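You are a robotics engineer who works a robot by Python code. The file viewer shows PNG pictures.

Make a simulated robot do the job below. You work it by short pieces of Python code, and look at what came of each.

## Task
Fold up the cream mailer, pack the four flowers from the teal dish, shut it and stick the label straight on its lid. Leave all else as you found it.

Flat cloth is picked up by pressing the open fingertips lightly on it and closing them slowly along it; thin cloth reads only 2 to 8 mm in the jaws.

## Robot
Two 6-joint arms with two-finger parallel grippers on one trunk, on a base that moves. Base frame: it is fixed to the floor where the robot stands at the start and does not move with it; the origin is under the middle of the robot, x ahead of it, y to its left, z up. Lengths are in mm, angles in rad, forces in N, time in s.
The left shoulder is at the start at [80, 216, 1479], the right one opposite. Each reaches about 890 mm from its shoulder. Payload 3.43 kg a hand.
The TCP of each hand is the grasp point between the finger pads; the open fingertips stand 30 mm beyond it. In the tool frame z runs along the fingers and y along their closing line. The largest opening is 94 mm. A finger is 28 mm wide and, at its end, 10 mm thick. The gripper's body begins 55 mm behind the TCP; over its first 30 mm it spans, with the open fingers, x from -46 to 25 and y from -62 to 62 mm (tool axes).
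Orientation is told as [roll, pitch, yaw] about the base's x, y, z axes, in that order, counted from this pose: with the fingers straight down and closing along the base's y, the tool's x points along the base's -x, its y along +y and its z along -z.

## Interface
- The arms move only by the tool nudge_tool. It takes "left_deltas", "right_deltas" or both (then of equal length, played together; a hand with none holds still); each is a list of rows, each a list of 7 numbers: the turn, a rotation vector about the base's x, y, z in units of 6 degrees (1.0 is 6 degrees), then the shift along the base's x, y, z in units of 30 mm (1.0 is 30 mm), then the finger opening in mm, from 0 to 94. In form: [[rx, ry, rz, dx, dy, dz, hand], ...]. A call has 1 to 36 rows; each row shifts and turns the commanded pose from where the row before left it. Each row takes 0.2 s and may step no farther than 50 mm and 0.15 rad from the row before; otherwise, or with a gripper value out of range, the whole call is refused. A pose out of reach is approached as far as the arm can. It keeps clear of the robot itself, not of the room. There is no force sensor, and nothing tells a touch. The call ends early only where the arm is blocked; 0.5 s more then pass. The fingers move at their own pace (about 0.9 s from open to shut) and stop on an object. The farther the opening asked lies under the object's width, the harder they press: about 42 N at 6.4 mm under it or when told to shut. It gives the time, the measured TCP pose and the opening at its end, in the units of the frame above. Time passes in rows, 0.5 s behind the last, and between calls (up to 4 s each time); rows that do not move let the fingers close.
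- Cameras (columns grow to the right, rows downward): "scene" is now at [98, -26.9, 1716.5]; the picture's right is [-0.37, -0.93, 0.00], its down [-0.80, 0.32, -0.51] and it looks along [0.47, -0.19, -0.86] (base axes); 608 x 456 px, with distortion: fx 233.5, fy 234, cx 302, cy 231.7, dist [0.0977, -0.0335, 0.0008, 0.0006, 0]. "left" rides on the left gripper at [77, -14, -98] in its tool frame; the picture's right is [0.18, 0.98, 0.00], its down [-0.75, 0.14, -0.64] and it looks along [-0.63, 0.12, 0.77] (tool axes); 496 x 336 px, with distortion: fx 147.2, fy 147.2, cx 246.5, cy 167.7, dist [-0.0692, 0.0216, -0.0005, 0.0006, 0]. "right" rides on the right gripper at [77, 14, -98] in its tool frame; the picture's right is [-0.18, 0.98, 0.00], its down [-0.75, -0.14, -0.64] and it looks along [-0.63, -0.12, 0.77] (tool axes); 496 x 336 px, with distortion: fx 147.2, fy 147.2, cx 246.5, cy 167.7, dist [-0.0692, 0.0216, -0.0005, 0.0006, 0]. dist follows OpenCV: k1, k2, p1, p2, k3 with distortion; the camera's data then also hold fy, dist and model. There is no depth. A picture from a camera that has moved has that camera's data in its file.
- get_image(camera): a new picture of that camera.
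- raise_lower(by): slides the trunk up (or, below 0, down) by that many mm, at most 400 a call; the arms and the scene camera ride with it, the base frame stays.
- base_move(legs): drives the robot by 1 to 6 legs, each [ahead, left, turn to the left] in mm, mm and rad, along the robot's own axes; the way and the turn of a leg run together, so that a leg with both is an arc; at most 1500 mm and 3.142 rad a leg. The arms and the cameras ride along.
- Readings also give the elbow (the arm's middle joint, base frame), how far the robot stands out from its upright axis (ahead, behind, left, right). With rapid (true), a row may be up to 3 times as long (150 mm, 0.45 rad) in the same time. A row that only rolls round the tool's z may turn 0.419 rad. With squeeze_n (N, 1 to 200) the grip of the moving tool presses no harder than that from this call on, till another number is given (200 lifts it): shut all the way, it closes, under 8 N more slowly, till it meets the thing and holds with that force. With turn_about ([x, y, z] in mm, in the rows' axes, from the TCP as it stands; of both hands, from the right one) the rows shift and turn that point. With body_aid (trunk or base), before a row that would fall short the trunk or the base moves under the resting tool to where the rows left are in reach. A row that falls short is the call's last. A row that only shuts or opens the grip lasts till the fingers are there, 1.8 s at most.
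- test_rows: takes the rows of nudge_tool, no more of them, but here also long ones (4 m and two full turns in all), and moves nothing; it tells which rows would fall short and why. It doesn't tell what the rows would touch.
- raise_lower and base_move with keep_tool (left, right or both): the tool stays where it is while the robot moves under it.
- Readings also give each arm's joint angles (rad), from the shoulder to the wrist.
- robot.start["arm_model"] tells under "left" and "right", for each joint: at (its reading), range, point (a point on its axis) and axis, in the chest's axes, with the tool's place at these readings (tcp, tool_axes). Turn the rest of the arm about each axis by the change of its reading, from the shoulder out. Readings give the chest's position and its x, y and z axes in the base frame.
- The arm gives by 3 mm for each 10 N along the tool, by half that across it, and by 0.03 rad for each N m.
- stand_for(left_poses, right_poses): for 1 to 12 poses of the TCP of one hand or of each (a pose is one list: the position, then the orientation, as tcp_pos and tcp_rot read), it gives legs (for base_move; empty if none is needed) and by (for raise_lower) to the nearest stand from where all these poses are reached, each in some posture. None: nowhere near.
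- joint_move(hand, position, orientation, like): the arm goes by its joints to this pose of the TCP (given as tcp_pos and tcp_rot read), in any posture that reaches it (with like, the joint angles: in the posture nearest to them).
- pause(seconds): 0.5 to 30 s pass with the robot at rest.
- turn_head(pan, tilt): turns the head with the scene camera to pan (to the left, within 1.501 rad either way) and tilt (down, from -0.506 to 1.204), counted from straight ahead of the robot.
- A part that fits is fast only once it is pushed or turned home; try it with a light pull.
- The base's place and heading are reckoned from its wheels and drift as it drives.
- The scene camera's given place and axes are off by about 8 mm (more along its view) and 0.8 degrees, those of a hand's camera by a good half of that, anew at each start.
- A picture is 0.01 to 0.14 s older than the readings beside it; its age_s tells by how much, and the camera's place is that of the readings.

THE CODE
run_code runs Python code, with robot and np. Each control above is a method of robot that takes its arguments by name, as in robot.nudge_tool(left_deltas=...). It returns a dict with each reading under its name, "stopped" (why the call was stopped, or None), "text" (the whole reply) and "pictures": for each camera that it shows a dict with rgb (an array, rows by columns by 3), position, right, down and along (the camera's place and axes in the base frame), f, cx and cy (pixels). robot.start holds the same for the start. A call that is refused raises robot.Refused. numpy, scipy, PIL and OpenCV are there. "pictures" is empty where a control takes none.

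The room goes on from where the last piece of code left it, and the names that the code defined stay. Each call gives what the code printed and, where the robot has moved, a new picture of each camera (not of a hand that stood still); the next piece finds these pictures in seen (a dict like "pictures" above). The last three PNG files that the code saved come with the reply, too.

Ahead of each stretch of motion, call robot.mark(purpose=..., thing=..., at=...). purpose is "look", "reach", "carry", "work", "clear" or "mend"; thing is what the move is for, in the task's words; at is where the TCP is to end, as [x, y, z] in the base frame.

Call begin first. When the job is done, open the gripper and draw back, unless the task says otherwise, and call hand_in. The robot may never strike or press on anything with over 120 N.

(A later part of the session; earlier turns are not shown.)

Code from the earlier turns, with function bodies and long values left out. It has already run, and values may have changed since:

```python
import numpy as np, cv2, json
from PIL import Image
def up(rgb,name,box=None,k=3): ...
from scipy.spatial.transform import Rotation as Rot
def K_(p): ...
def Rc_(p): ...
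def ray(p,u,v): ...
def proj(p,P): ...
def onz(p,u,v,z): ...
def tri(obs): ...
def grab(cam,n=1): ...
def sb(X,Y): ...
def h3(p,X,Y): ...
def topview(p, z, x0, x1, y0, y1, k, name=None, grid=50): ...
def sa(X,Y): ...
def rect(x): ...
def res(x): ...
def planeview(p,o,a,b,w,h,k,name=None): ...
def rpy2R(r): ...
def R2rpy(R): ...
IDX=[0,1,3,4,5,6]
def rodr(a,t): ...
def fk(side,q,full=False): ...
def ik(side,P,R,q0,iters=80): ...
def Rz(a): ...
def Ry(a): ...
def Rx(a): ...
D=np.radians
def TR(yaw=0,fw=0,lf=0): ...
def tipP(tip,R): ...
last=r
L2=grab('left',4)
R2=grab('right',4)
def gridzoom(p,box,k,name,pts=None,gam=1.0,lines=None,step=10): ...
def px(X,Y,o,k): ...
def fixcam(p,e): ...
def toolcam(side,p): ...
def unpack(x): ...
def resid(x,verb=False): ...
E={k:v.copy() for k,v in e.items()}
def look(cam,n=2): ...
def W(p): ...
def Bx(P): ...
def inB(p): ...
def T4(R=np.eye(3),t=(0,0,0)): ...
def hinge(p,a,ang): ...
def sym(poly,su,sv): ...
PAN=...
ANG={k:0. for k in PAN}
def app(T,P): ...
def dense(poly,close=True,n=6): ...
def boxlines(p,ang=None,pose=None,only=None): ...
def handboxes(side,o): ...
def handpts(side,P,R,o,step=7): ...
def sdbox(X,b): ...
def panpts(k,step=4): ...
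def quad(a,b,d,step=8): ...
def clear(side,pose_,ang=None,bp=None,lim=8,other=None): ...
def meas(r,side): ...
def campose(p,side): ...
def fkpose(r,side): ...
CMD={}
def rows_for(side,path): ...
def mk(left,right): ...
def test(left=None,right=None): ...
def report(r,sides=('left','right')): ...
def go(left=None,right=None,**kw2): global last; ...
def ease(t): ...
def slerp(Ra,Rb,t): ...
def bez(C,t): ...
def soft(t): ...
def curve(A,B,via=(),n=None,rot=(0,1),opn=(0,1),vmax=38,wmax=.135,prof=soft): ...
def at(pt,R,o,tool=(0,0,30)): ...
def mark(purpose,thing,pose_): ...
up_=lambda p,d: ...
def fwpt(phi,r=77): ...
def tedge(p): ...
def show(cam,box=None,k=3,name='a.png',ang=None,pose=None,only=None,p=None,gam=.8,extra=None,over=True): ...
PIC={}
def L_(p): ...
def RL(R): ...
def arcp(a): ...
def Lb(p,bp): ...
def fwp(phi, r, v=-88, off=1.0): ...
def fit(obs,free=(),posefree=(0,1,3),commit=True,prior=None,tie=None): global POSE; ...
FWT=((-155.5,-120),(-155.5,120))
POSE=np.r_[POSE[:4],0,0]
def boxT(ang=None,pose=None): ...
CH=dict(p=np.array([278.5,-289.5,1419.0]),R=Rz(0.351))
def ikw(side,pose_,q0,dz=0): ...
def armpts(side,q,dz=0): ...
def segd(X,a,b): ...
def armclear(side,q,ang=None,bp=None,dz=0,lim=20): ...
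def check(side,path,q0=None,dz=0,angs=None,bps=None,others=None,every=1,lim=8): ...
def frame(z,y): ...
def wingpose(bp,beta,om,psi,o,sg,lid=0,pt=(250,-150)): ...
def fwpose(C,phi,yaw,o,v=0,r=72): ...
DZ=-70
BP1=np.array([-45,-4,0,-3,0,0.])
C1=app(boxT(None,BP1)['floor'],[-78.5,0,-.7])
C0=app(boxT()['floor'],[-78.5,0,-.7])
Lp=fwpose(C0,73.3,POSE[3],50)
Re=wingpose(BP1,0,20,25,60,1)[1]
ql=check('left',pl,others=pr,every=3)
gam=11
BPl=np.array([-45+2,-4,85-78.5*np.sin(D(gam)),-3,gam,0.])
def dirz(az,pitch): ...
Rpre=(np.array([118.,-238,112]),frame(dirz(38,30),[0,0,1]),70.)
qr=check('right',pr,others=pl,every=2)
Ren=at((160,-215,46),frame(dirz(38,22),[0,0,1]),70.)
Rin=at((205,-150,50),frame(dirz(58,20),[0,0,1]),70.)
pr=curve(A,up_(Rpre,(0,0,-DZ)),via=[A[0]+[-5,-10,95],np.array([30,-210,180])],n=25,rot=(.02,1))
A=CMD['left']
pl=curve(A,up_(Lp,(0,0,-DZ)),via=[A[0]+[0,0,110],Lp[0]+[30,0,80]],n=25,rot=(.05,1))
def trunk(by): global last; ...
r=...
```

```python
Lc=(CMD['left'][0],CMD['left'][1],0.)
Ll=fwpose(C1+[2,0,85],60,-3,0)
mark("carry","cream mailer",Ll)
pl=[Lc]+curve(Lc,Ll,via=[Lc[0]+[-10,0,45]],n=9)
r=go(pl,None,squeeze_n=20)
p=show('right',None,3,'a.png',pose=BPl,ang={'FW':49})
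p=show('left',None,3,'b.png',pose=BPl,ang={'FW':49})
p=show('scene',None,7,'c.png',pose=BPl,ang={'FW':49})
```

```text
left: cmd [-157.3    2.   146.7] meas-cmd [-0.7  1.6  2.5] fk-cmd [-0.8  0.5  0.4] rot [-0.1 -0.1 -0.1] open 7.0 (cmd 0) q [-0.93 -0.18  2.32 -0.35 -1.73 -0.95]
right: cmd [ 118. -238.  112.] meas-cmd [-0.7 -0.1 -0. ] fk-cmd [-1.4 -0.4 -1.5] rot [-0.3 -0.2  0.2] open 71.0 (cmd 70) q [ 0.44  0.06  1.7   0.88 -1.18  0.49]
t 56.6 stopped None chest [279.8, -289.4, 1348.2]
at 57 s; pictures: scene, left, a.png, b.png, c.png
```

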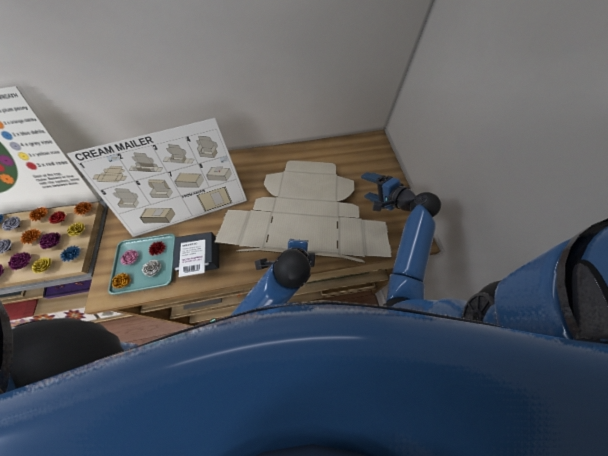

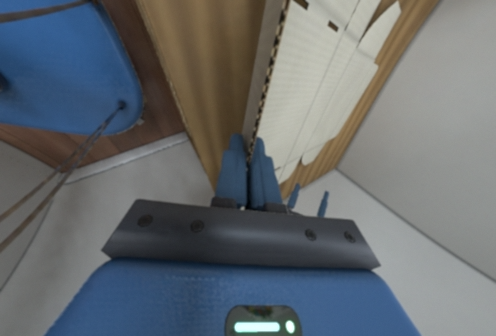

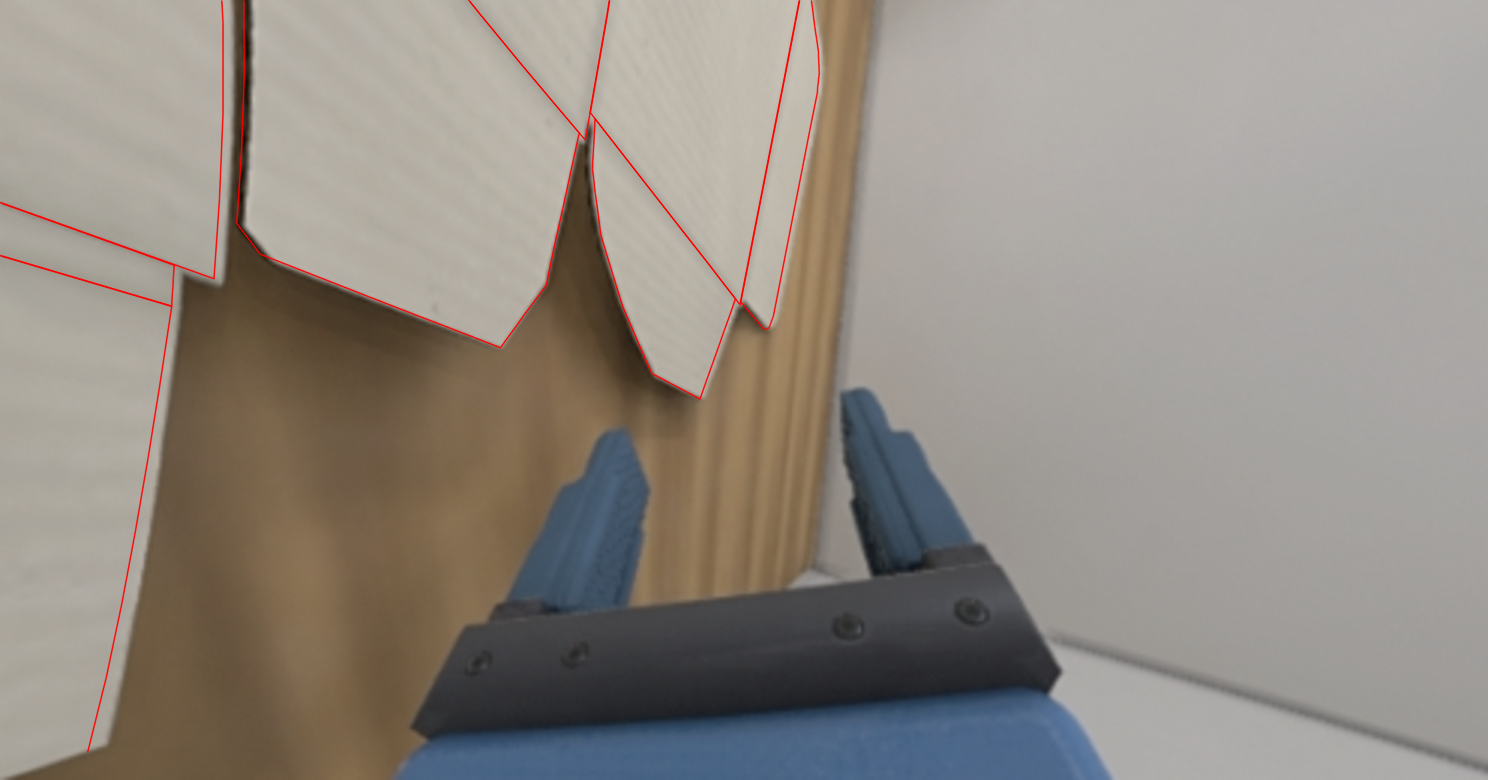

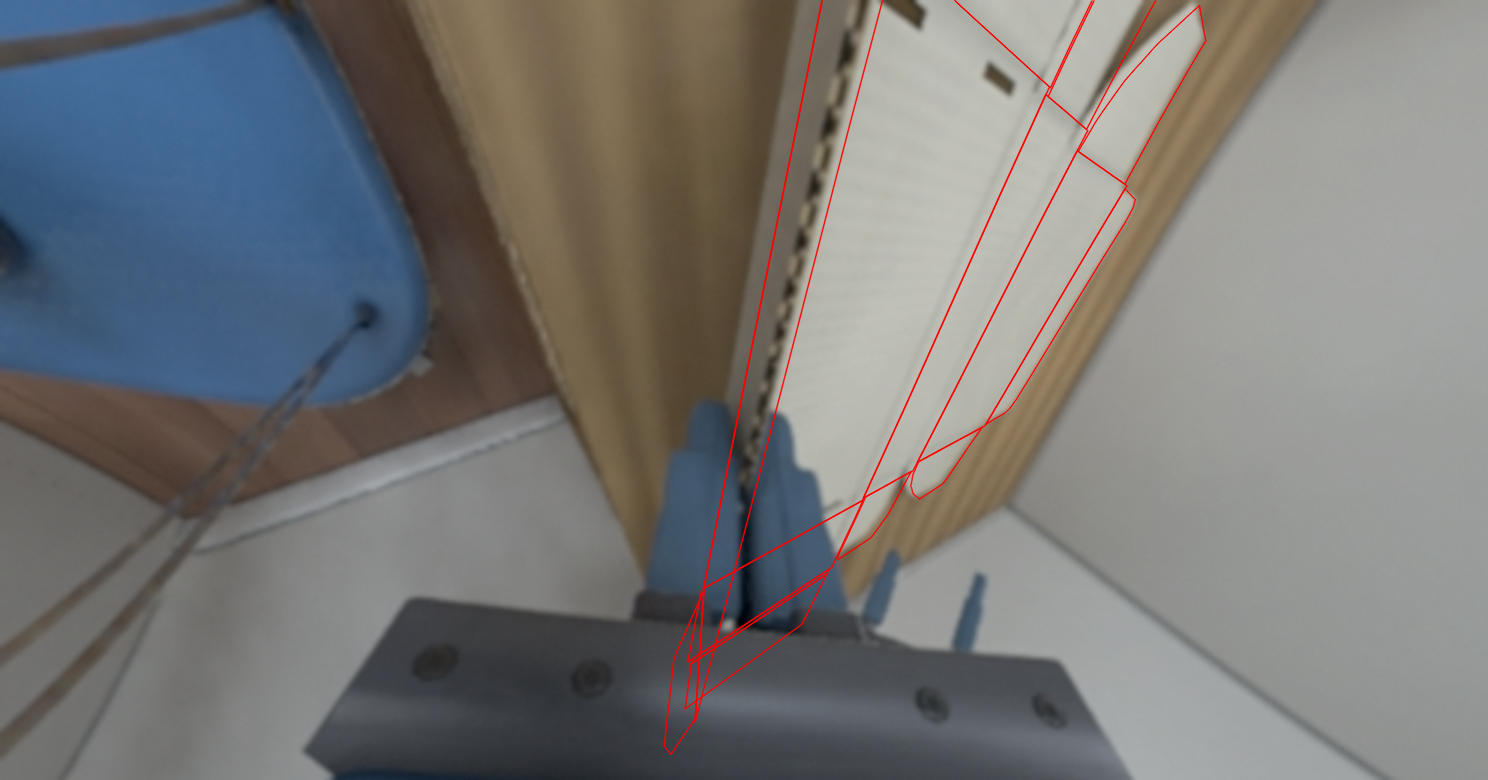

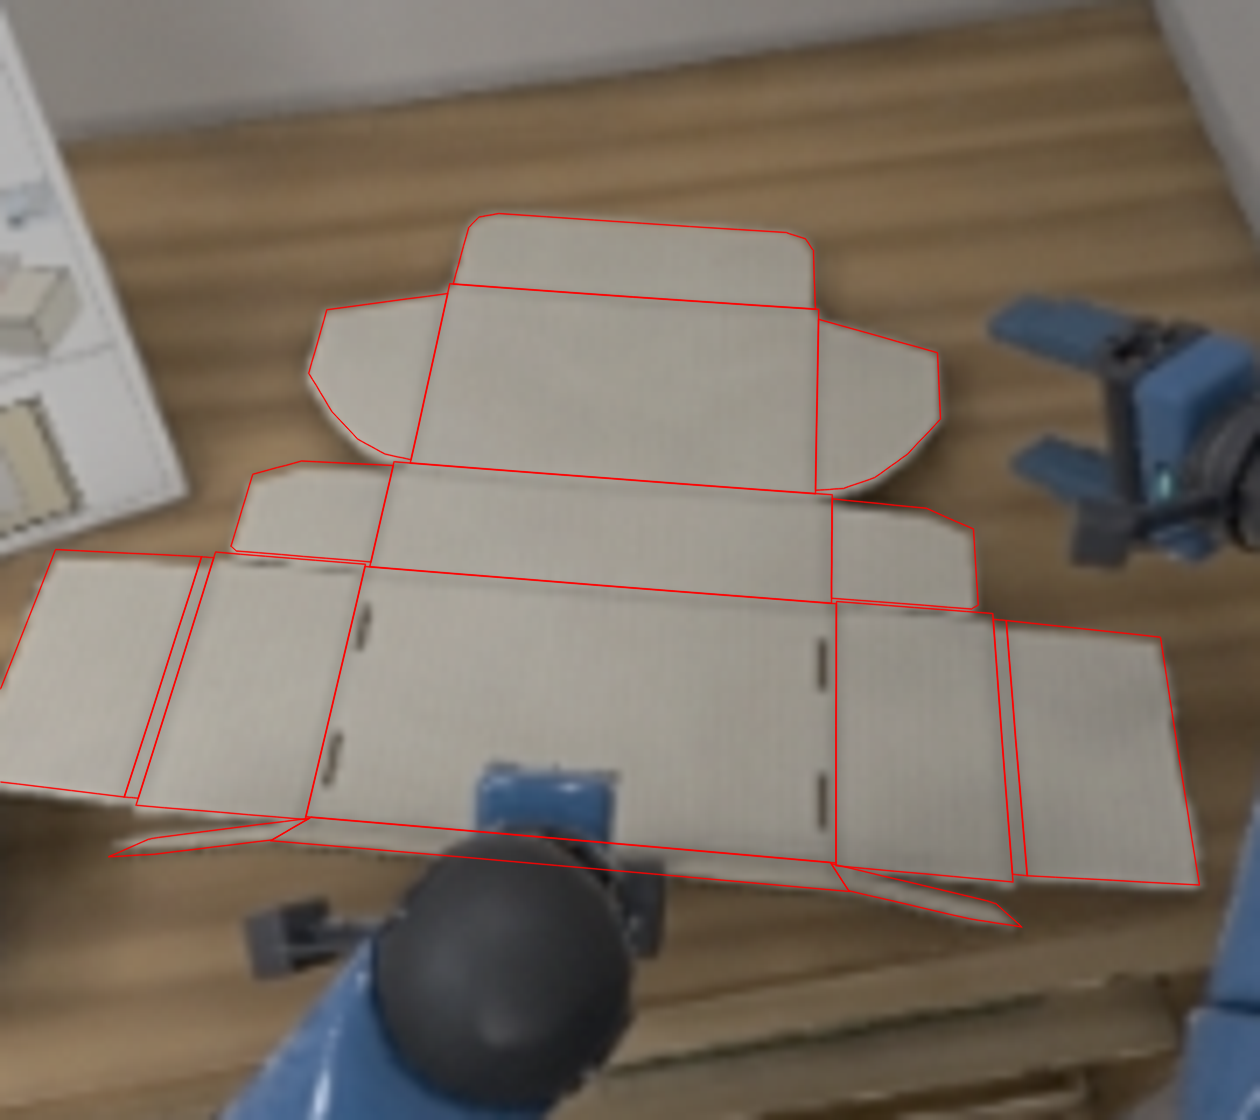

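```python
gridzoom(PIC['left'],(200,100,300,220),10,'a.png',gam=.55)
POSE=BPl.copy(); ANG['FW']=49
fit([(PIC['right'],(0,0),3,[('BER',(138.5,-194.5),(501,348)),('BER',(151.4,-170.3),(547,286)),('OR',(80,-201.5),(222,285)),('IR',(72.6,-283.5),(108,745)),('WR',(222,-180),(654,376)),('WR',(278,-180),(701,399)),('lid',(310,-111),(742,305)),('tuck',(376,-102),(772,328))]),
 (PIC['left'],(0,0),3,[('floor',(25.3,116.6),(987,70)),('floor',(57.7,116.6),(1014,88)),('floor',(80.7,120.4),(1037,92)),('WL',(222,180),(1199,3)),('WL',(278,180),(1206,41)),('FW',FWT,(853,40)),('FW',FWT,(790,300))]),
 (PIC['scene'],(220,130),7,[('floor',(57.7,-116.6),(822,640)),('floor',(25.3,-116.6),(822,690)),('floor',(-25.3,-116.6),(822,775)),('floor',(-57.7,-116.6),(822,831)),('floor',(57.7,116.6),(367,605)),('floor',(25.3,116.6),(359,650)),('floor',(-25.3,116.6),(337,733)),('floor',(-57.7,116.6),(327,786)),('IR',(-72.6,-283.5),(1200,887)),('IR',(72.6,-283.5),(1162,638)),('WR',(278,-180),(939,352)),('WL',(278,180),(326,308)),('IL',(72.6,283.5),(53,556))])],
 free=['FW','BW','lid','OR','OL'],posefree=(0,1,2,3,4,5))
print(app(boxT()['WR'],PAN['WR'][3]).round(0), app(boxT()['tuck'],[381,0,0]).round(0))
```

```text
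pose [-42.7  -4.1  64.6  -2.9  10.   -0.1] {'FW': 52.0, 'BW': 1.8, 'lid': -2.2, 'OR': 1.6, 'OL': 0.1} res [-0.   0.   0.1  0.1 -0.4 -0.9  0.2 -0.1 -0.2 -0.9  0.3 -0.1 -0.  -0.1
 -0.3 -0.  -0.8  0.   0.3  1.3  0.2  0.6 -0.1  0.7  0.2 -0.3  0.1 -0.1
  0.1 -0.4  0.1 -0.3 -0.  -0.5 -0.1 -0.3  0.5 -0.5  0.1  0.1  0.6 -0.2
  0.3  0.2 -0.4 -0.4 -0.3 -0.6 -0.3 -0.4  0.  -0.   0.7 -0.2  0.   0.
 -0.   0.   0. ]
[[ 108. -123.   40.]
 [ 111. -138.   39.]
 [ 120. -156.   37.]
 [ 138. -175.   34.]
 [ 167. -195.   28.]
 [ 222. -198.   18.]
 [ 248. -130.   14.]] [332. -23.  -0.]
at 57 s; pictures: a.png
```

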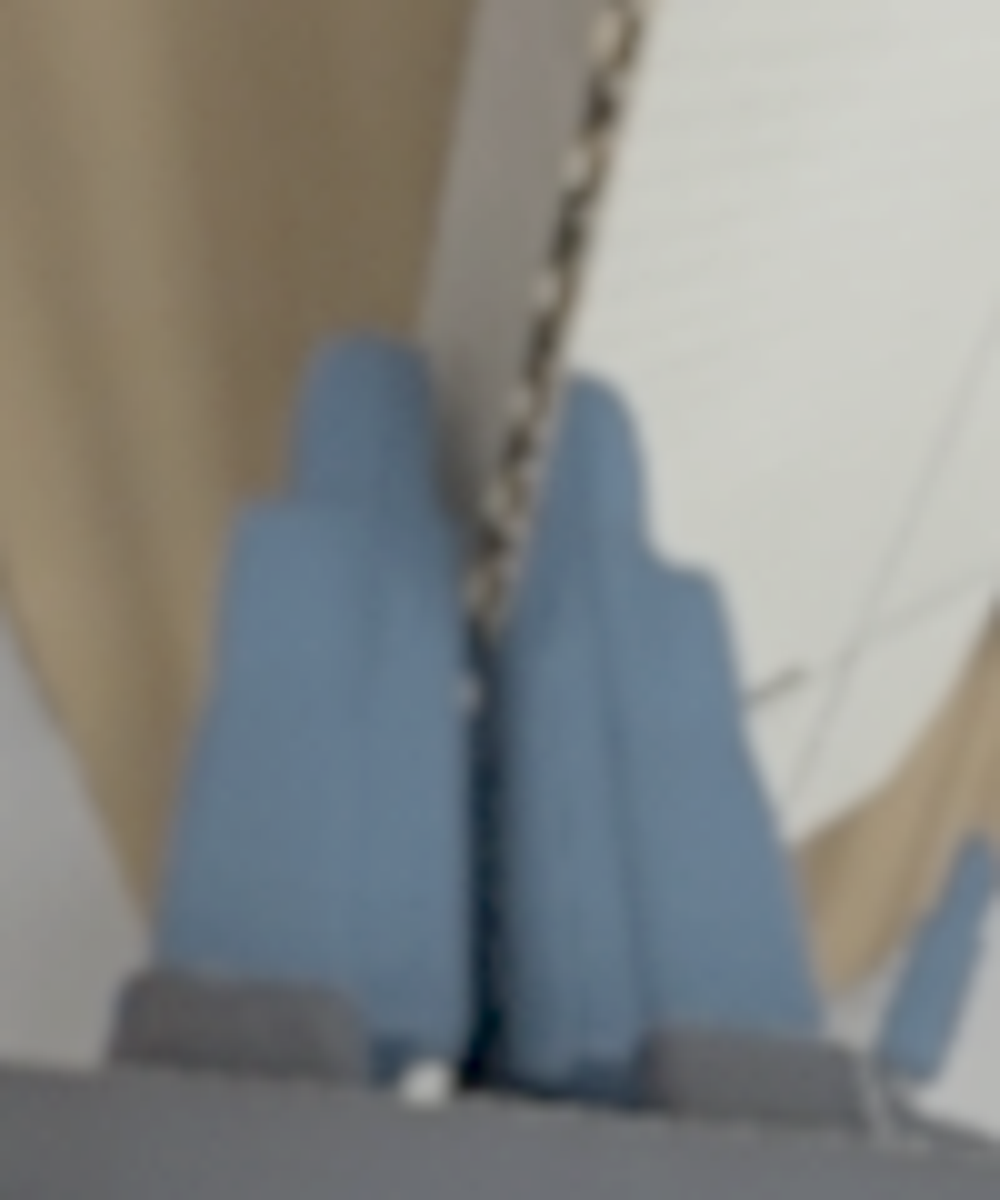

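```python
def toolview(side,rgb,x=13.3,k=6,yr=70):
    c=fixcam(toolcam(side,dict(L2 if side=='left' else R2,rgb=rgb)),E[side])
    im=planeview(c,np.array([x,-yr,-60.]),np.array([0,1.,0]),np.array([0,0,1.]),2*yr,100,k); im=np.clip((im/255.)**.55*255,0,255).astype(np.uint8)
    for y in range(-yr,yr+1,10):
        for z in range(-60,41,10): cv2.drawMarker(im,(int((y+yr)*k),int((40-z)*k)),(255,255,0),0,5,1)
        cv2.putText(im,str(y),(int((y+yr)*k)-10,14),0,.45,(255,0,0),1)
    return im
Image.fromarray(np.hstack([toolview('left',L2['rgb'],k=7),toolview('left',PIC['left']['rgb'],k=7,yr=30)])).save('a.png')
```

```text
at 57 s; pictures: a.png
```

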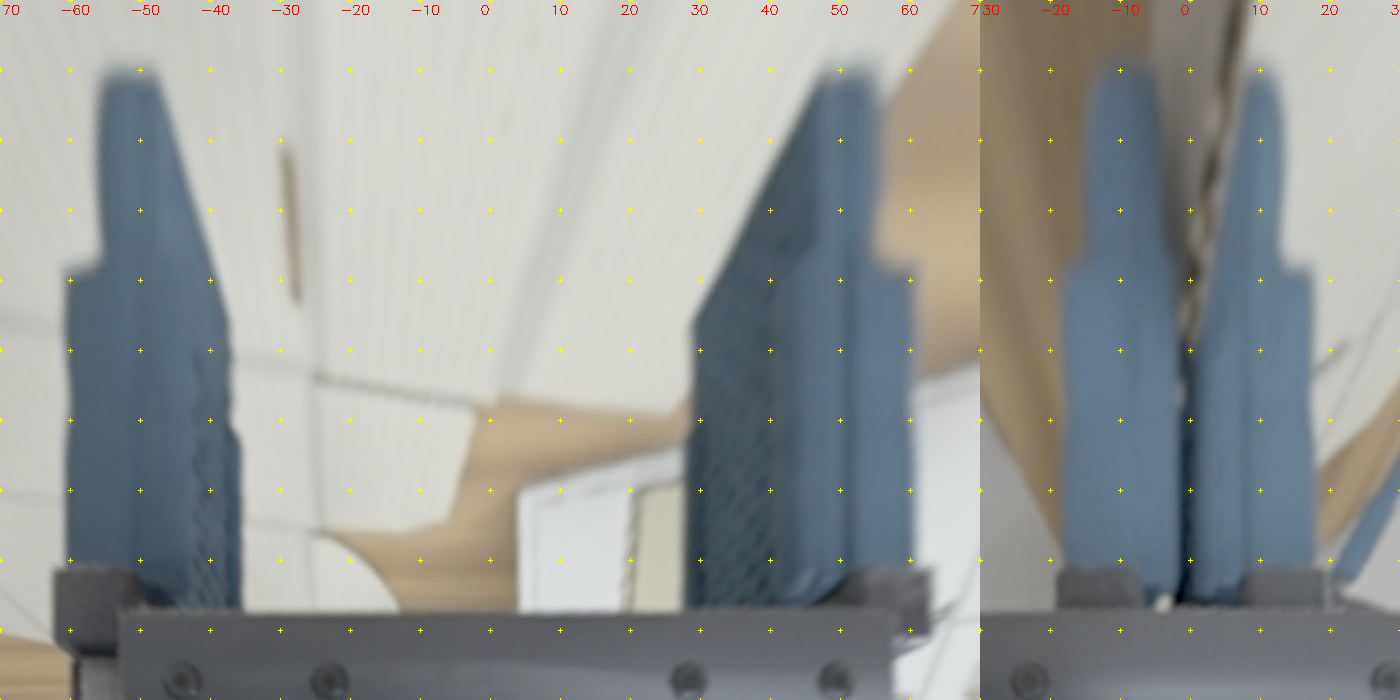

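```python
def handboxes(side,o):
    s=-14 if side=='left' else 14; bx=[]
    for sg in(-1,1):
        bx+=[((-14,14),sorted((sg*o/2,sg*(o/2+9))),(0,30)),((-14,14),sorted((sg*(o/2-2.7),sg*(o/2+15))),(-55,0))]
    bx+=[((-46,25),(-62,62),(-85,-55)),((-46,35),(-62,62),(-135,-85)),((-42,42),(-42,42),(-245,-135)),((35,100),(s-20,s+20),(-130,-85))]
    return bx
from scipy.interpolate import CubicSpline, PchipInterpolator
from scipy.spatial.transform import RotationSpline
def spline(keys,ns):
    # smooth path through key poses; ns = rows per stretch
    t=np.r_[0,np.cumsum(ns)]; tt=np.arange(1,t[-1]+1)
    P=CubicSpline(t,[k[0] for k in keys],bc_type='clamped')(tt)
    R=RotationSpline(t,Rot.from_matrix([k[1] for k in keys]))(tt).as_matrix() if len(keys)>2 else [slerp(keys[0][1],keys[1][1],ease(x/t[-1])) for x in tt]
    o=np.interp(tt,t,[k[2] for k in keys]); return [(P[i],R[i],float(o[i])) for i in range(len(tt))]
Ren=at((172,-219,46),frame(dirz(53,20),[0,0,1]),70.)
Rin=at((195,-146,47),frame(dirz(62,18),[0,0,1]),70.)
pr=spline([CMD['right'],(Ren[0]+[-2,-2,14],slerp(CMD['right'][1],Ren[1],.8),70.),Ren,Rin],[5,2,6])
qr=check('right',pr,others=CMD['left'])
for a in pr: print((a[0]+a[1]@[0,-35-9,30]).round(0),end='')
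test(None,pr)
```

```text
Traceback (most recent call last):
  File "code44", line 19, in <module>
    qr=check('right',pr,others=CMD['left'])
  File "code37", line 33, in check
    print(side[0],i,p[0].round(0),'q',q[IDX].round(2),'ERR %.0f'%e_ if e_>1 else '','dq%.2f'%np.abs(q-qo).max(),clear(side,p,a,b,lim,o),armclear(side,q,a,b,dz))
                                                                                                                ~~~~~^^^^^^^^^^^^^^^^^^
  File "code18", line 17, in clear
    if other is not None: items['OTHER']=np.vstack(handpts('left' if side=='right' else 'right',*other))
                                                   ~~~~~~~^^^^^^^^^^^^^^^^^^^^^^^^^^^^^^^^^^^^^^^^^^^^^
  File "code17", line 48, in handpts
    out.append(X[m]@R.T+P)
               ~~~~^~~~
ValueError: matmul: Input operand 1 does not have enough dimensions (has 0, gufunc core with signature (n?,k),(k,m?)->(n?,m?) requires 1)
at 57 s; pictures: none, as the robot has not moved
```

```python
def check(side,path,q0=None,dz=0,angs=None,bps=None,others=None,every=1,lim=8):
    q=np.array(last[side+'_joint angles'] if q0 is None else q0)
    if others is not None and isinstance(others[0],np.ndarray): others=[others]
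    for i,p in enumerate(path):
        qo=q; q,e_=ikw(side,p,q,dz)
        if i%every==0 or i==len(path)-1 or e_>1:
            a=angs[min(i,len(angs)-1)] if isinstance(angs,list) else angs; b=bps[min(i,len(bps)-1)] if isinstance(bps,list) else bps; o=others[min(i,len(others)-1)] if others else None
            c=clear(side,p,a,b,lim,o); c.update(armclear(side,q,a,b,dz))
            print(side[0],i,p[0].round(0),'o%.0f'%p[2],'q',q[IDX].round(2),'ERR %.0f'%e_ if e_>1 else '','dq%.2f'%np.abs(q-qo).max(),' '.join(f"{k}:{v[0]}={v[1]:.0f}" if isinstance(v,tuple) else f"{k}={v}" for k,v in c.items()))
    return q
qr=check('right',pr,others=CMD['left'])
for a in pr: print((a[0]+a[1]@[0,-35-9,30]).round(0),end='')
test(None,pr)
```

```text
r 0 [ 121. -238.  109.] o70 q [ 0.45  0.09  1.65  0.95 -1.19  0.43]  dq0.06 
r 1 [ 129. -239.  102.] o70 q [ 0.47  0.13  1.56  1.01 -1.2   0.35]  dq0.09 
r 2 [ 138. -240.   92.] o70 q [ 0.48  0.17  1.45  1.08 -1.21  0.25]  dq0.11 
r 3 [ 147. -242.   81.] o70 q [ 0.48  0.22  1.34  1.14 -1.22  0.15]  dq0.12 rwall:wrist=15
r 4 [ 153. -244.   70.] o70 q [ 0.49  0.27  1.23  1.19 -1.23  0.06]  dq0.11 rwall:wrist=5 fore-rwall=16
r 5 [ 155. -244.   62.] o70 q [ 0.5   0.29  1.15  1.23 -1.24 -0.01]  dq0.08 rwall:wrist=-1 fore-rwall=10
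r 6 [ 155. -242.   56.] o70 q [ 0.5   0.31  1.09  1.26 -1.25 -0.06]  dq0.06 rwall:wrist=-2 fore-rwall=8
r 7 [ 158. -232.   53.] o70 q [ 0.48  0.33  1.05  1.27 -1.25 -0.1 ]  dq0.04 rwall:wrist=2 fore-rwall=13
r 8 [ 163. -218.   52.] o70 q [ 0.45  0.35  1.01  1.29 -1.25 -0.12]  dq0.04 table:body=12 rwall:wrist=11
r 9 [ 169. -202.   53.] o70 q [ 0.42  0.37  0.97  1.3  -1.24 -0.13]  dq0.04 table:body=12 rwall:wrist=21
r 10 [ 175. -187.   54.] o70 q [ 0.39  0.4   0.94  1.31 -1.23 -0.14]  dq0.04 WR:f-b=4
r 11 [ 180. -176.   56.] o70 q [ 0.37  0.43  0.9   1.31 -1.23 -0.16]  dq0.04 WR:f-b=-2
r 12 [ 182. -171.   56.] o70 q [ 0.36  0.45  0.86  1.32 -1.25 -0.18]  dq0.04 WR:f-b=-4
[ 125. -235.   56.][ 134. -234.   49.][ 144. -234.   39.][ 154. -234.   28.][ 160. -235.   18.][ 162. -235.   10.][ 163. -231.    5.][ 166. -221.    2.][ 171. -206.    1.][ 177. -190.    2.][ 183. -174.    3.][ 187. -163.    4.][ 189. -158.    5.]right_deltas 13 rows, max step 17.2 mm 0.054 rad
every row is in reach
at 57 s; pictures: scene
```

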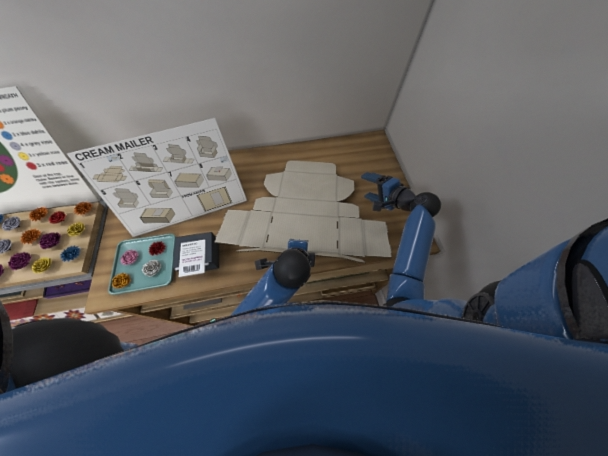

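```python
Ren=at((170,-203,50),frame(dirz(45,20),[0,0,1]),70.)
Rin=at((198,-146,50),frame(dirz(60,18),[0,0,1]),70.)
pr=spline([CMD['right'],(Ren[0]+[-6,-5,13],slerp(CMD['right'][1],Ren[1],.8),70.),Ren,Rin],[4,2,6])
qr=check('right',pr,others=CMD['left'])
for a in pr: print((a[0]+a[1]@[0,-35-9,30]).round(0),end='')
ok=all('rwall' not in clear('right',a) or clear('right',a)['rwall'][1]>12 for a in pr); print(ok)
if ok:
    mark("reach","lid wing of the cream mailer",Rin)
    r=go(None,pr)
    p=show('right',None,3,'a.png'); p=show('scene',None,7,'c.png')
```

```text
r 0 [ 121. -237.  108.] o70 q [ 0.45  0.08  1.65  0.95 -1.17  0.44]  dq0.06 
r 1 [ 129. -234.   98.] o70 q [ 0.45  0.1   1.57  1.02 -1.14  0.35]  dq0.09 
r 2 [ 137. -231.   85.] o70 q [ 0.45  0.13  1.47  1.09 -1.12  0.26]  dq0.10 
r 3 [ 144. -228.   73.] o70 q [ 0.44  0.16  1.38  1.15 -1.1   0.17]  dq0.09 
r 4 [ 147. -226.   65.] o70 q [ 0.44  0.18  1.32  1.2  -1.09  0.11]  dq0.06 
r 5 [ 150. -223.   60.] o70 q [ 0.44  0.19  1.27  1.23 -1.09  0.07]  dq0.04 
r 6 [ 155. -215.   58.] o70 q [ 0.43  0.22  1.23  1.25 -1.09  0.03]  dq0.05 
r 7 [ 162. -205.   57.] o70 q [ 0.41  0.25  1.17  1.27 -1.1   0.  ]  dq0.06 
r 8 [ 170. -193.   57.] o70 q [ 0.38  0.3   1.11  1.29 -1.12 -0.03]  dq0.06 WR:f-=7
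r 9 [ 177. -182.   58.] o70 q [ 0.37  0.34  1.04  1.3  -1.15 -0.07]  dq0.07 WR:f-b=-1
r 10 [ 182. -174.   59.] o70 q [ 0.36  0.39  0.97  1.31 -1.18 -0.1 ]  dq0.07 WR:f-b=-5
r 11 [ 184. -171.   59.] o70 q [ 0.36  0.43  0.91  1.32 -1.22 -0.14]  dq0.06 WR:f-b=-7
[ 126. -233.   55.][ 134. -229.   45.][ 144. -224.   33.][ 152. -220.   21.][ 156. -218.   13.][ 159. -214.    9.][ 164. -205.    6.][ 171. -194.    5.][ 178. -182.    6.][ 185. -170.    7.][ 190. -161.    8.][ 191. -158.    8.]True
left: cmd [-157.3    2.   146.7] meas-cmd [-0.1  1.8  2.1] fk-cmd [0.5 1.  0.8] rot [-0.  -0.   0.6] open 7.3 (cmd 0) q [-0.94 -0.18  2.32 -0.36 -1.73 -0.94]
right: cmd [ 183.7 -170.7   59.3] meas-cmd [-0.3  0.4 -1.6] fk-cmd [-0.5 -1.  -1. ] rot [ 0.2 -0.3 -0. ] open 71.1 (cmd 70) q [ 0.36  0.42  0.92  1.32 -1.22 -0.15]
t 59.2 stopped None chest [280.2, -289.3, 1348.2]
at 59 s; pictures: scene, right, a.png, c.png
```

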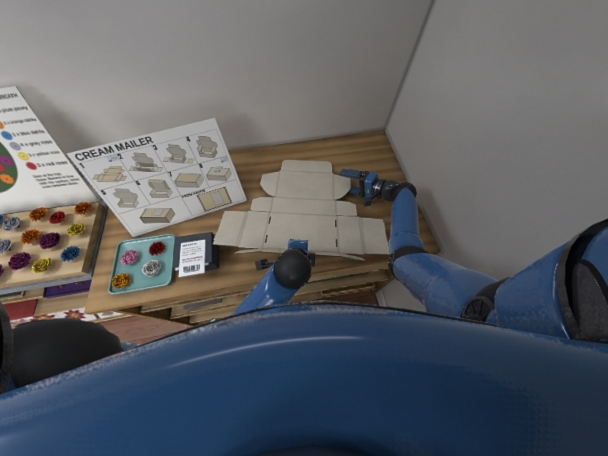

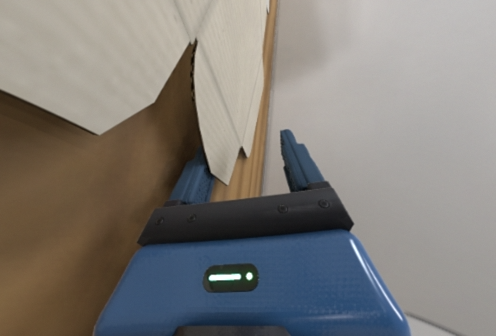

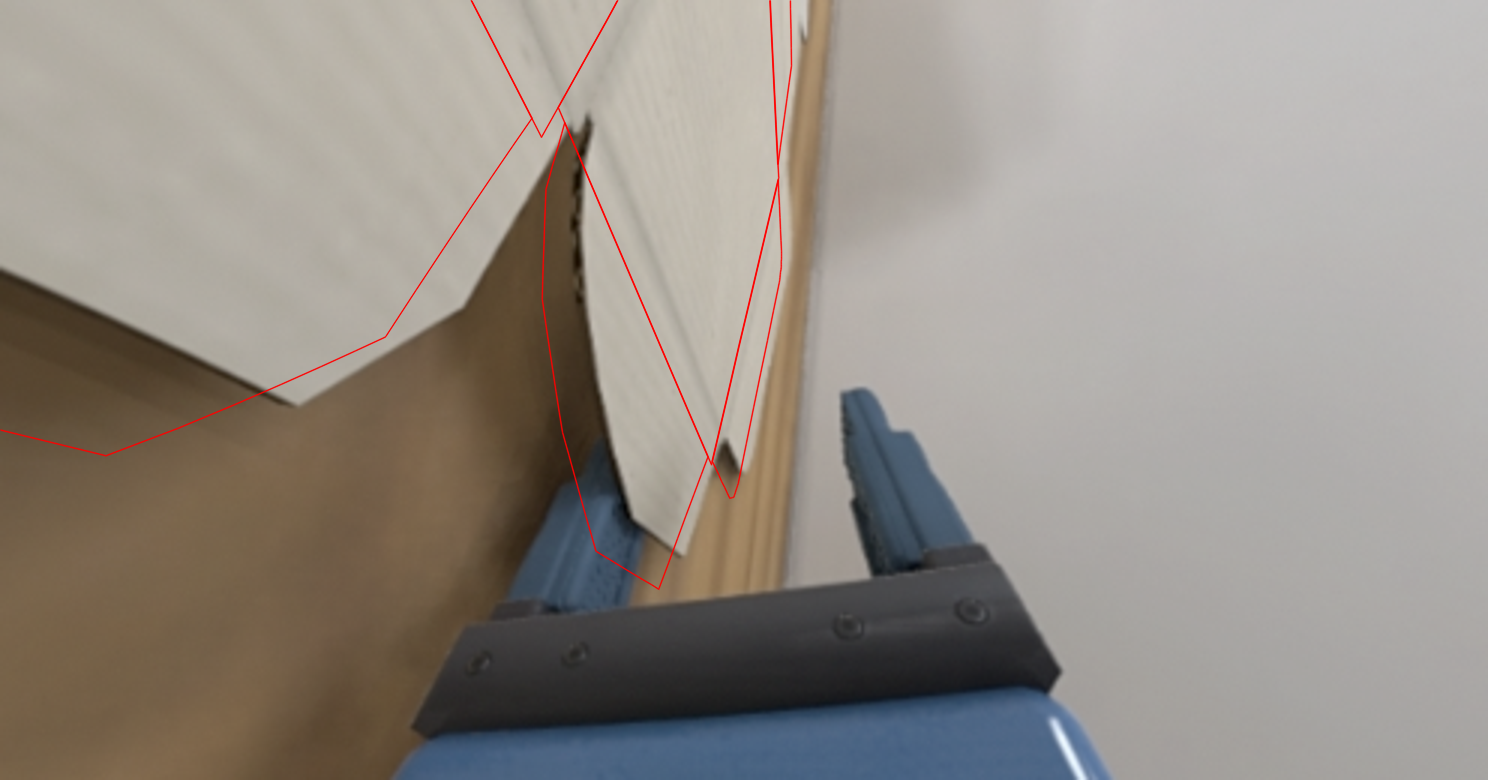

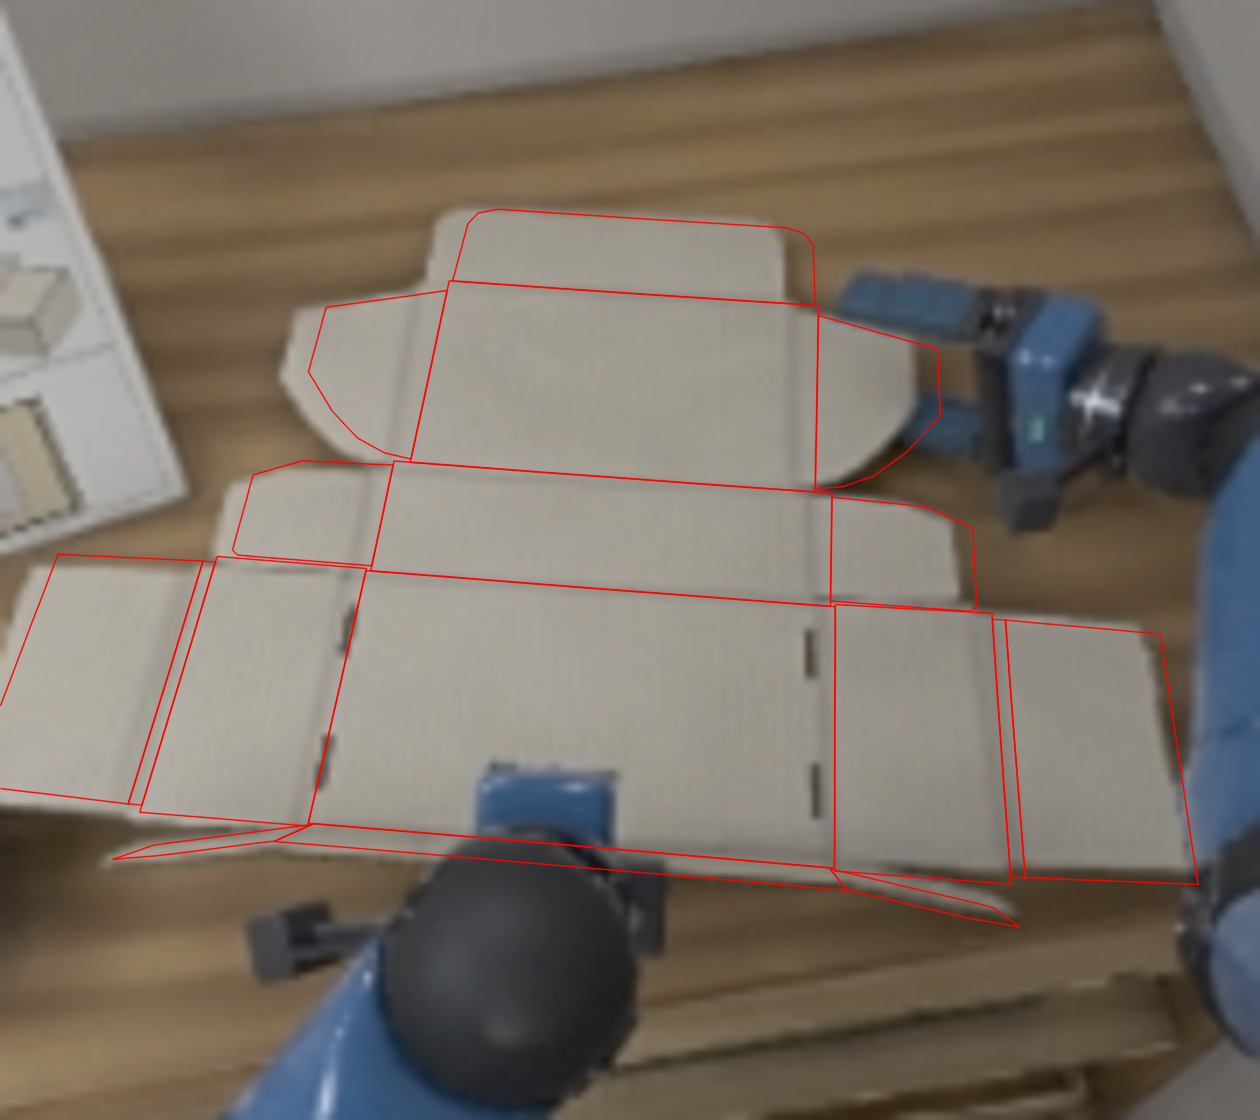

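```python
fit([(PIC['right'],(0,0),3,[('BER',(138.5,-194.5),(297,406)),('BER',(151.4,-170.3),(464,307)),('WR',(222,-180),(630,518)),('WR',(278,-180),(684,556)),('lid',(310,-111),(727,440)),('tuck',(376,-102),(746,470)),('lid',(158,-111),(590,115))]),
 (PIC['scene'],(220,130),7,[('floor',(57.7,-116.6),(811,630)),('floor',(25.3,-116.6),(812,679)),('floor',(-25.3,-116.6),(815,764)),('floor',(-57.7,-116.6),(817,819)),('floor',(57.7,116.6),(352,608)),('floor',(25.3,116.6),(344,655)),('floor',(-25.3,116.6),(329,737)),('floor',(-57.7,116.6),(320,790)),('IR',(72.6,-283.5),(1142,624)),('WL',(278,180),(295,310)),('WL',(222,180),(279,375)),('IL',(72.6,283.5),(30,567))])],
 free=['BW','lid','WR'],posefree=(0,1,2,3,4,5))
p=show('scene',(150,180,290,300),9,'c.png',p=PIC['scene'])
print(app(boxT()['IL'],PAN['IL'][3]).round(0), app(boxT()['floor'],[-78.5,0,0]).round(1), app(boxT()['WR'],PAN['WR'][3]).round(0))
```

```text
pose [-41.1   1.2  64.3  -0.7  10.    0.2] {'BW': 2.2, 'lid': -1.2, 'WR': 1.2} res [-0.1 -0.2 -0.6  2.   0.2 -1.6 -0.1 -0.4 -0.4 -0.1  0.3  1.   0.9 -0.6
 -0.5 -0.4 -0.4 -0.2 -0.4 -0.5 -0.4 -0.2  0.4 -0.3  0.3  0.1  0.3  0.
  0.2  0.4 -0.3 -1.5  0.2 -0.2  0.4  0.   1.1  0.2  0.   0.   0. ]
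[[-113.  210.   78.]
 [-109.  286.   78.]
 [  34.  284.   53.]
 [  36.  208.   52.]] [-118.4    2.1   78. ] [[ 115. -112.   39.]
 [ 117. -127.   39.]
 [ 127. -144.   38.]
 [ 147. -162.   35.]
 [ 176. -181.   31.]
 [ 231. -182.   22.]
 [ 255. -113.   17.]]
at 59 s; pictures: c.png
```

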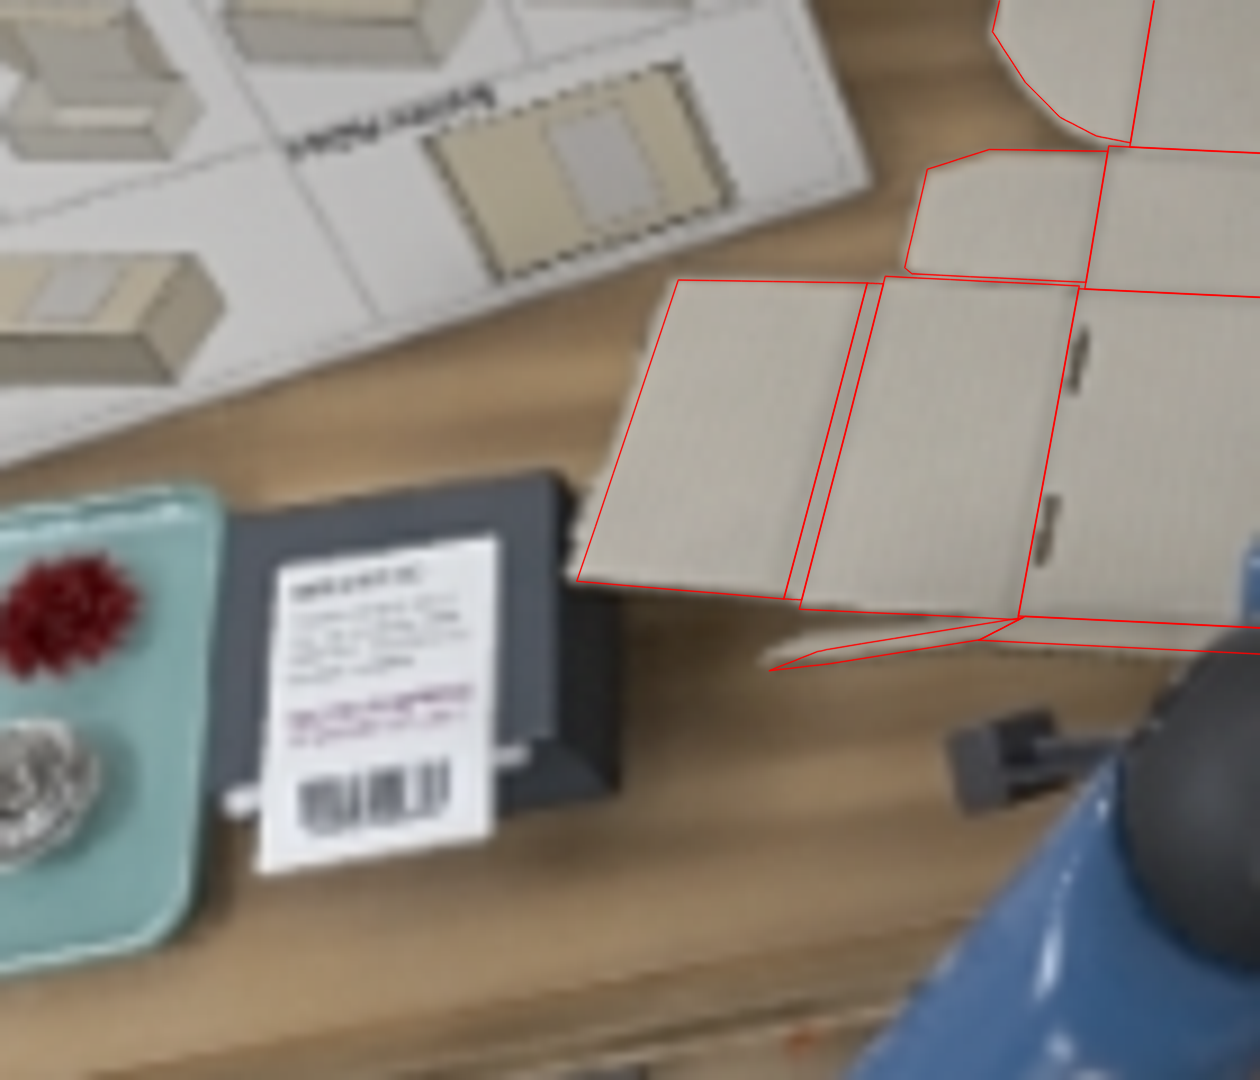

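```python
A=CMD['left']
Ld=(A[0]+[-1,-5,-78.5],Rz(D(-1.5))@Ry(D(4))@A[1],0.)
Ld=(Ld[0]+[5,0,2],Ld[1],0.)   # the 4 degree turn is about the crease
BP2=np.array([-42,-4,0,-2,0,0.])
Hh=at(Lb((-15,25,0),BP2),Rz(D(-2))@TR(-90),56.)
pl=curve(A,Ld,n=6)+[(Ld[0],Ld[1],40.)]
top=(Ld[0]+[8,8,58],Ld[1],40.)
pl+=spline([pl[-1],top,(Hh[0]+[-8,0,75],Rz(D(-2))@TR(-90,12),56.),up_(Hh,(0,0,18)),up_(Hh,(0,0,-4))],[4,4,4,3])
check('left',pl,bps=[POSE]*3+[BP2],angs=[{'FW':52}]*3+[{'FW':68,'BW':10}],others=CMD['right'])
test(pl)
```

```text
l 0 [-157.    2.  141.] o0 q [-0.93 -0.18  2.3  -0.34 -1.71 -0.95]  dq0.02 FW:f+=-4
l 1 [-156.    1.  125.] o0 q [-0.92 -0.19  2.26 -0.33 -1.67 -0.94]  dq0.04 FW:f+b=-4
l 2 [-155.   -1.  108.] o0 q [-0.91 -0.2   2.21 -0.31 -1.63 -0.94]  dq0.04 FW:f+b=3
l 3 [-154.   -2.   91.] o0 q [-0.9  -0.2   2.17 -0.3  -1.59 -0.93]  dq0.05 FW:f-=-4
l 4 [-154.   -3.   76.] o0 q [-0.9  -0.2   2.12 -0.28 -1.55 -0.93]  dq0.04 FW:f+=-2
l 5 [-153.   -3.   70.] o0 q [-0.89 -0.2   2.11 -0.28 -1.54 -0.93]  dq0.02 FW:f+=-4
l 6 [-153.   -3.   70.] o40 q [-0.89 -0.2   2.11 -0.28 -1.54 -0.93]  dq0.00 
l 7 [-155.   -3.   77.] o40 q [-0.9  -0.21  2.13 -0.28 -1.56 -0.93]  dq0.02 
l 8 [-156.   -1.   94.] o40 q [-0.9  -0.2   2.18 -0.29 -1.6  -0.95]  dq0.05 
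l 9 [-154.    1.  113.] o40 q [-0.89 -0.19  2.23 -0.28 -1.66 -0.98]  dq0.06 
l 10 [-145.    5.  128.] o40 q [-0.85 -0.15  2.25 -0.27 -1.72 -1.02]  dq0.06 
l 11 [-128.    9.  133.] o44 q [-0.79 -0.09  2.22 -0.23 -1.77 -1.07]  dq0.06 
l 12 [-105.   14.  129.] o48 q [-0.72 -0.02  2.15 -0.18 -1.81 -1.11]  dq0.07 
l 13 [-82.  18. 119.] o52 q [-0.65  0.05  2.05 -0.13 -1.84 -1.15]  dq0.10 
l 14 [-64.  22. 105.] o56 q [-0.61  0.11  1.94 -0.09 -1.86 -1.17]  dq0.11 
l 15 [-55.  23.  90.] o56 q [-0.58  0.16  1.84 -0.06 -1.87 -1.18]  dq0.10 
l 16 [-52.  23.  75.] o56 q [-0.56  0.18  1.76 -0.03 -1.87 -1.18]  dq0.08 
l 17 [-54.  22.  61.] o56 q [-0.56  0.19  1.7  -0.01 -1.87 -1.18]  dq0.06 
l 18 [-56.  22.  48.] o56 q [-0.55  0.2   1.65  0.   -1.85 -1.18]  dq0.05 
l 19 [-57.  21.  37.] o56 q [-0.55  0.2   1.62  0.   -1.82 -1.18]  dq0.03 floor:f+=6
l 20 [-56.  21.  29.] o56 q [-0.55  0.19  1.6   0.   -1.8  -1.18]  dq0.03 floor:f+=-1
l 21 [-56.  22.  26.] o56 q [-0.55  0.19  1.6   0.   -1.79 -1.18]  dq0.01 floor:f+=-4
left_deltas 22 rows, max step 25.4 mm 0.075 rad
every row is in reach
at 59 s; pictures: scene
```

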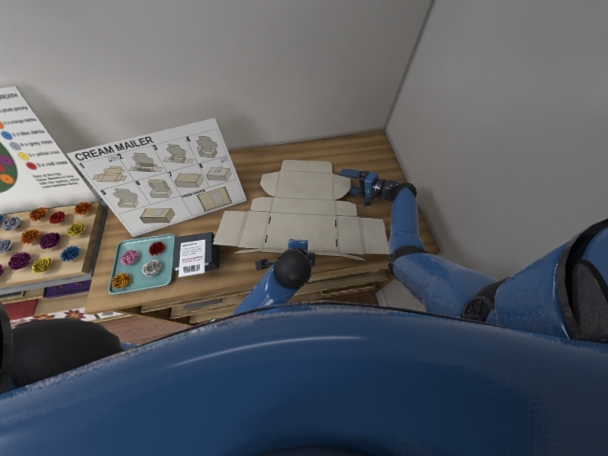

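```python
mark("carry","cream mailer",Ld)
r=go(pl[:7],None)
mark("reach","floor of the cream mailer, to hold it",Hh)
r=go(pl[7:],None)
POSE=BP2.copy(); ANG.update({'FW':73,'BW':9,'lid':0,'WR':0,'OR':0,'OL':0})
p=show('right',None,3,'a.png'); p=show('left',None,3,'b.png'); p=show('scene',None,7,'c.png')
```

```text
left: cmd [-153.3   -3.    70.2] meas-cmd [-0.4  0.3  1.3] fk-cmd [-0.8 -0.1 -0.4] rot [-0.2  0.1 -0.2] open 40.5 (cmd 40) q [-0.9  -0.21  2.11 -0.28 -1.54 -0.93]
right: cmd [ 183.7 -170.7   59.3] meas-cmd [-0.7  0.8 -1.4] fk-cmd [-1.8  0.3 -1.9] rot [ 0.2 -0.3 -0. ] open 71.1 (cmd 70) q [ 0.36  0.42  0.92  1.32 -1.22 -0.15]
t 61.3 stopped None chest [279.9, -289.4, 1348.2]
left: cmd [-56.1  21.5  26. ] meas-cmd [-1.5 -1.2  6.5] fk-cmd [-1.1 -1.4  7. ] rot [-0.1  0.   0. ] open 56.1 (cmd 56) q [-0.56  0.19  1.61  0.   -1.8  -1.18]
right: cmd [ 183.7 -170.7   59.3] meas-cmd [-1.9  0.2 -0.5] fk-cmd [-1.8 -0.1  0.9] rot [ 0.3 -0.4  0. ] open 71.3 (cmd 70) q [ 0.36  0.42  0.91  1.32 -1.22 -0.15]
t 64.6 stopped None chest [278.7, -290.0, 1350.3]
at 65 s; pictures: scene, left, a.png, b.png, c.png
```

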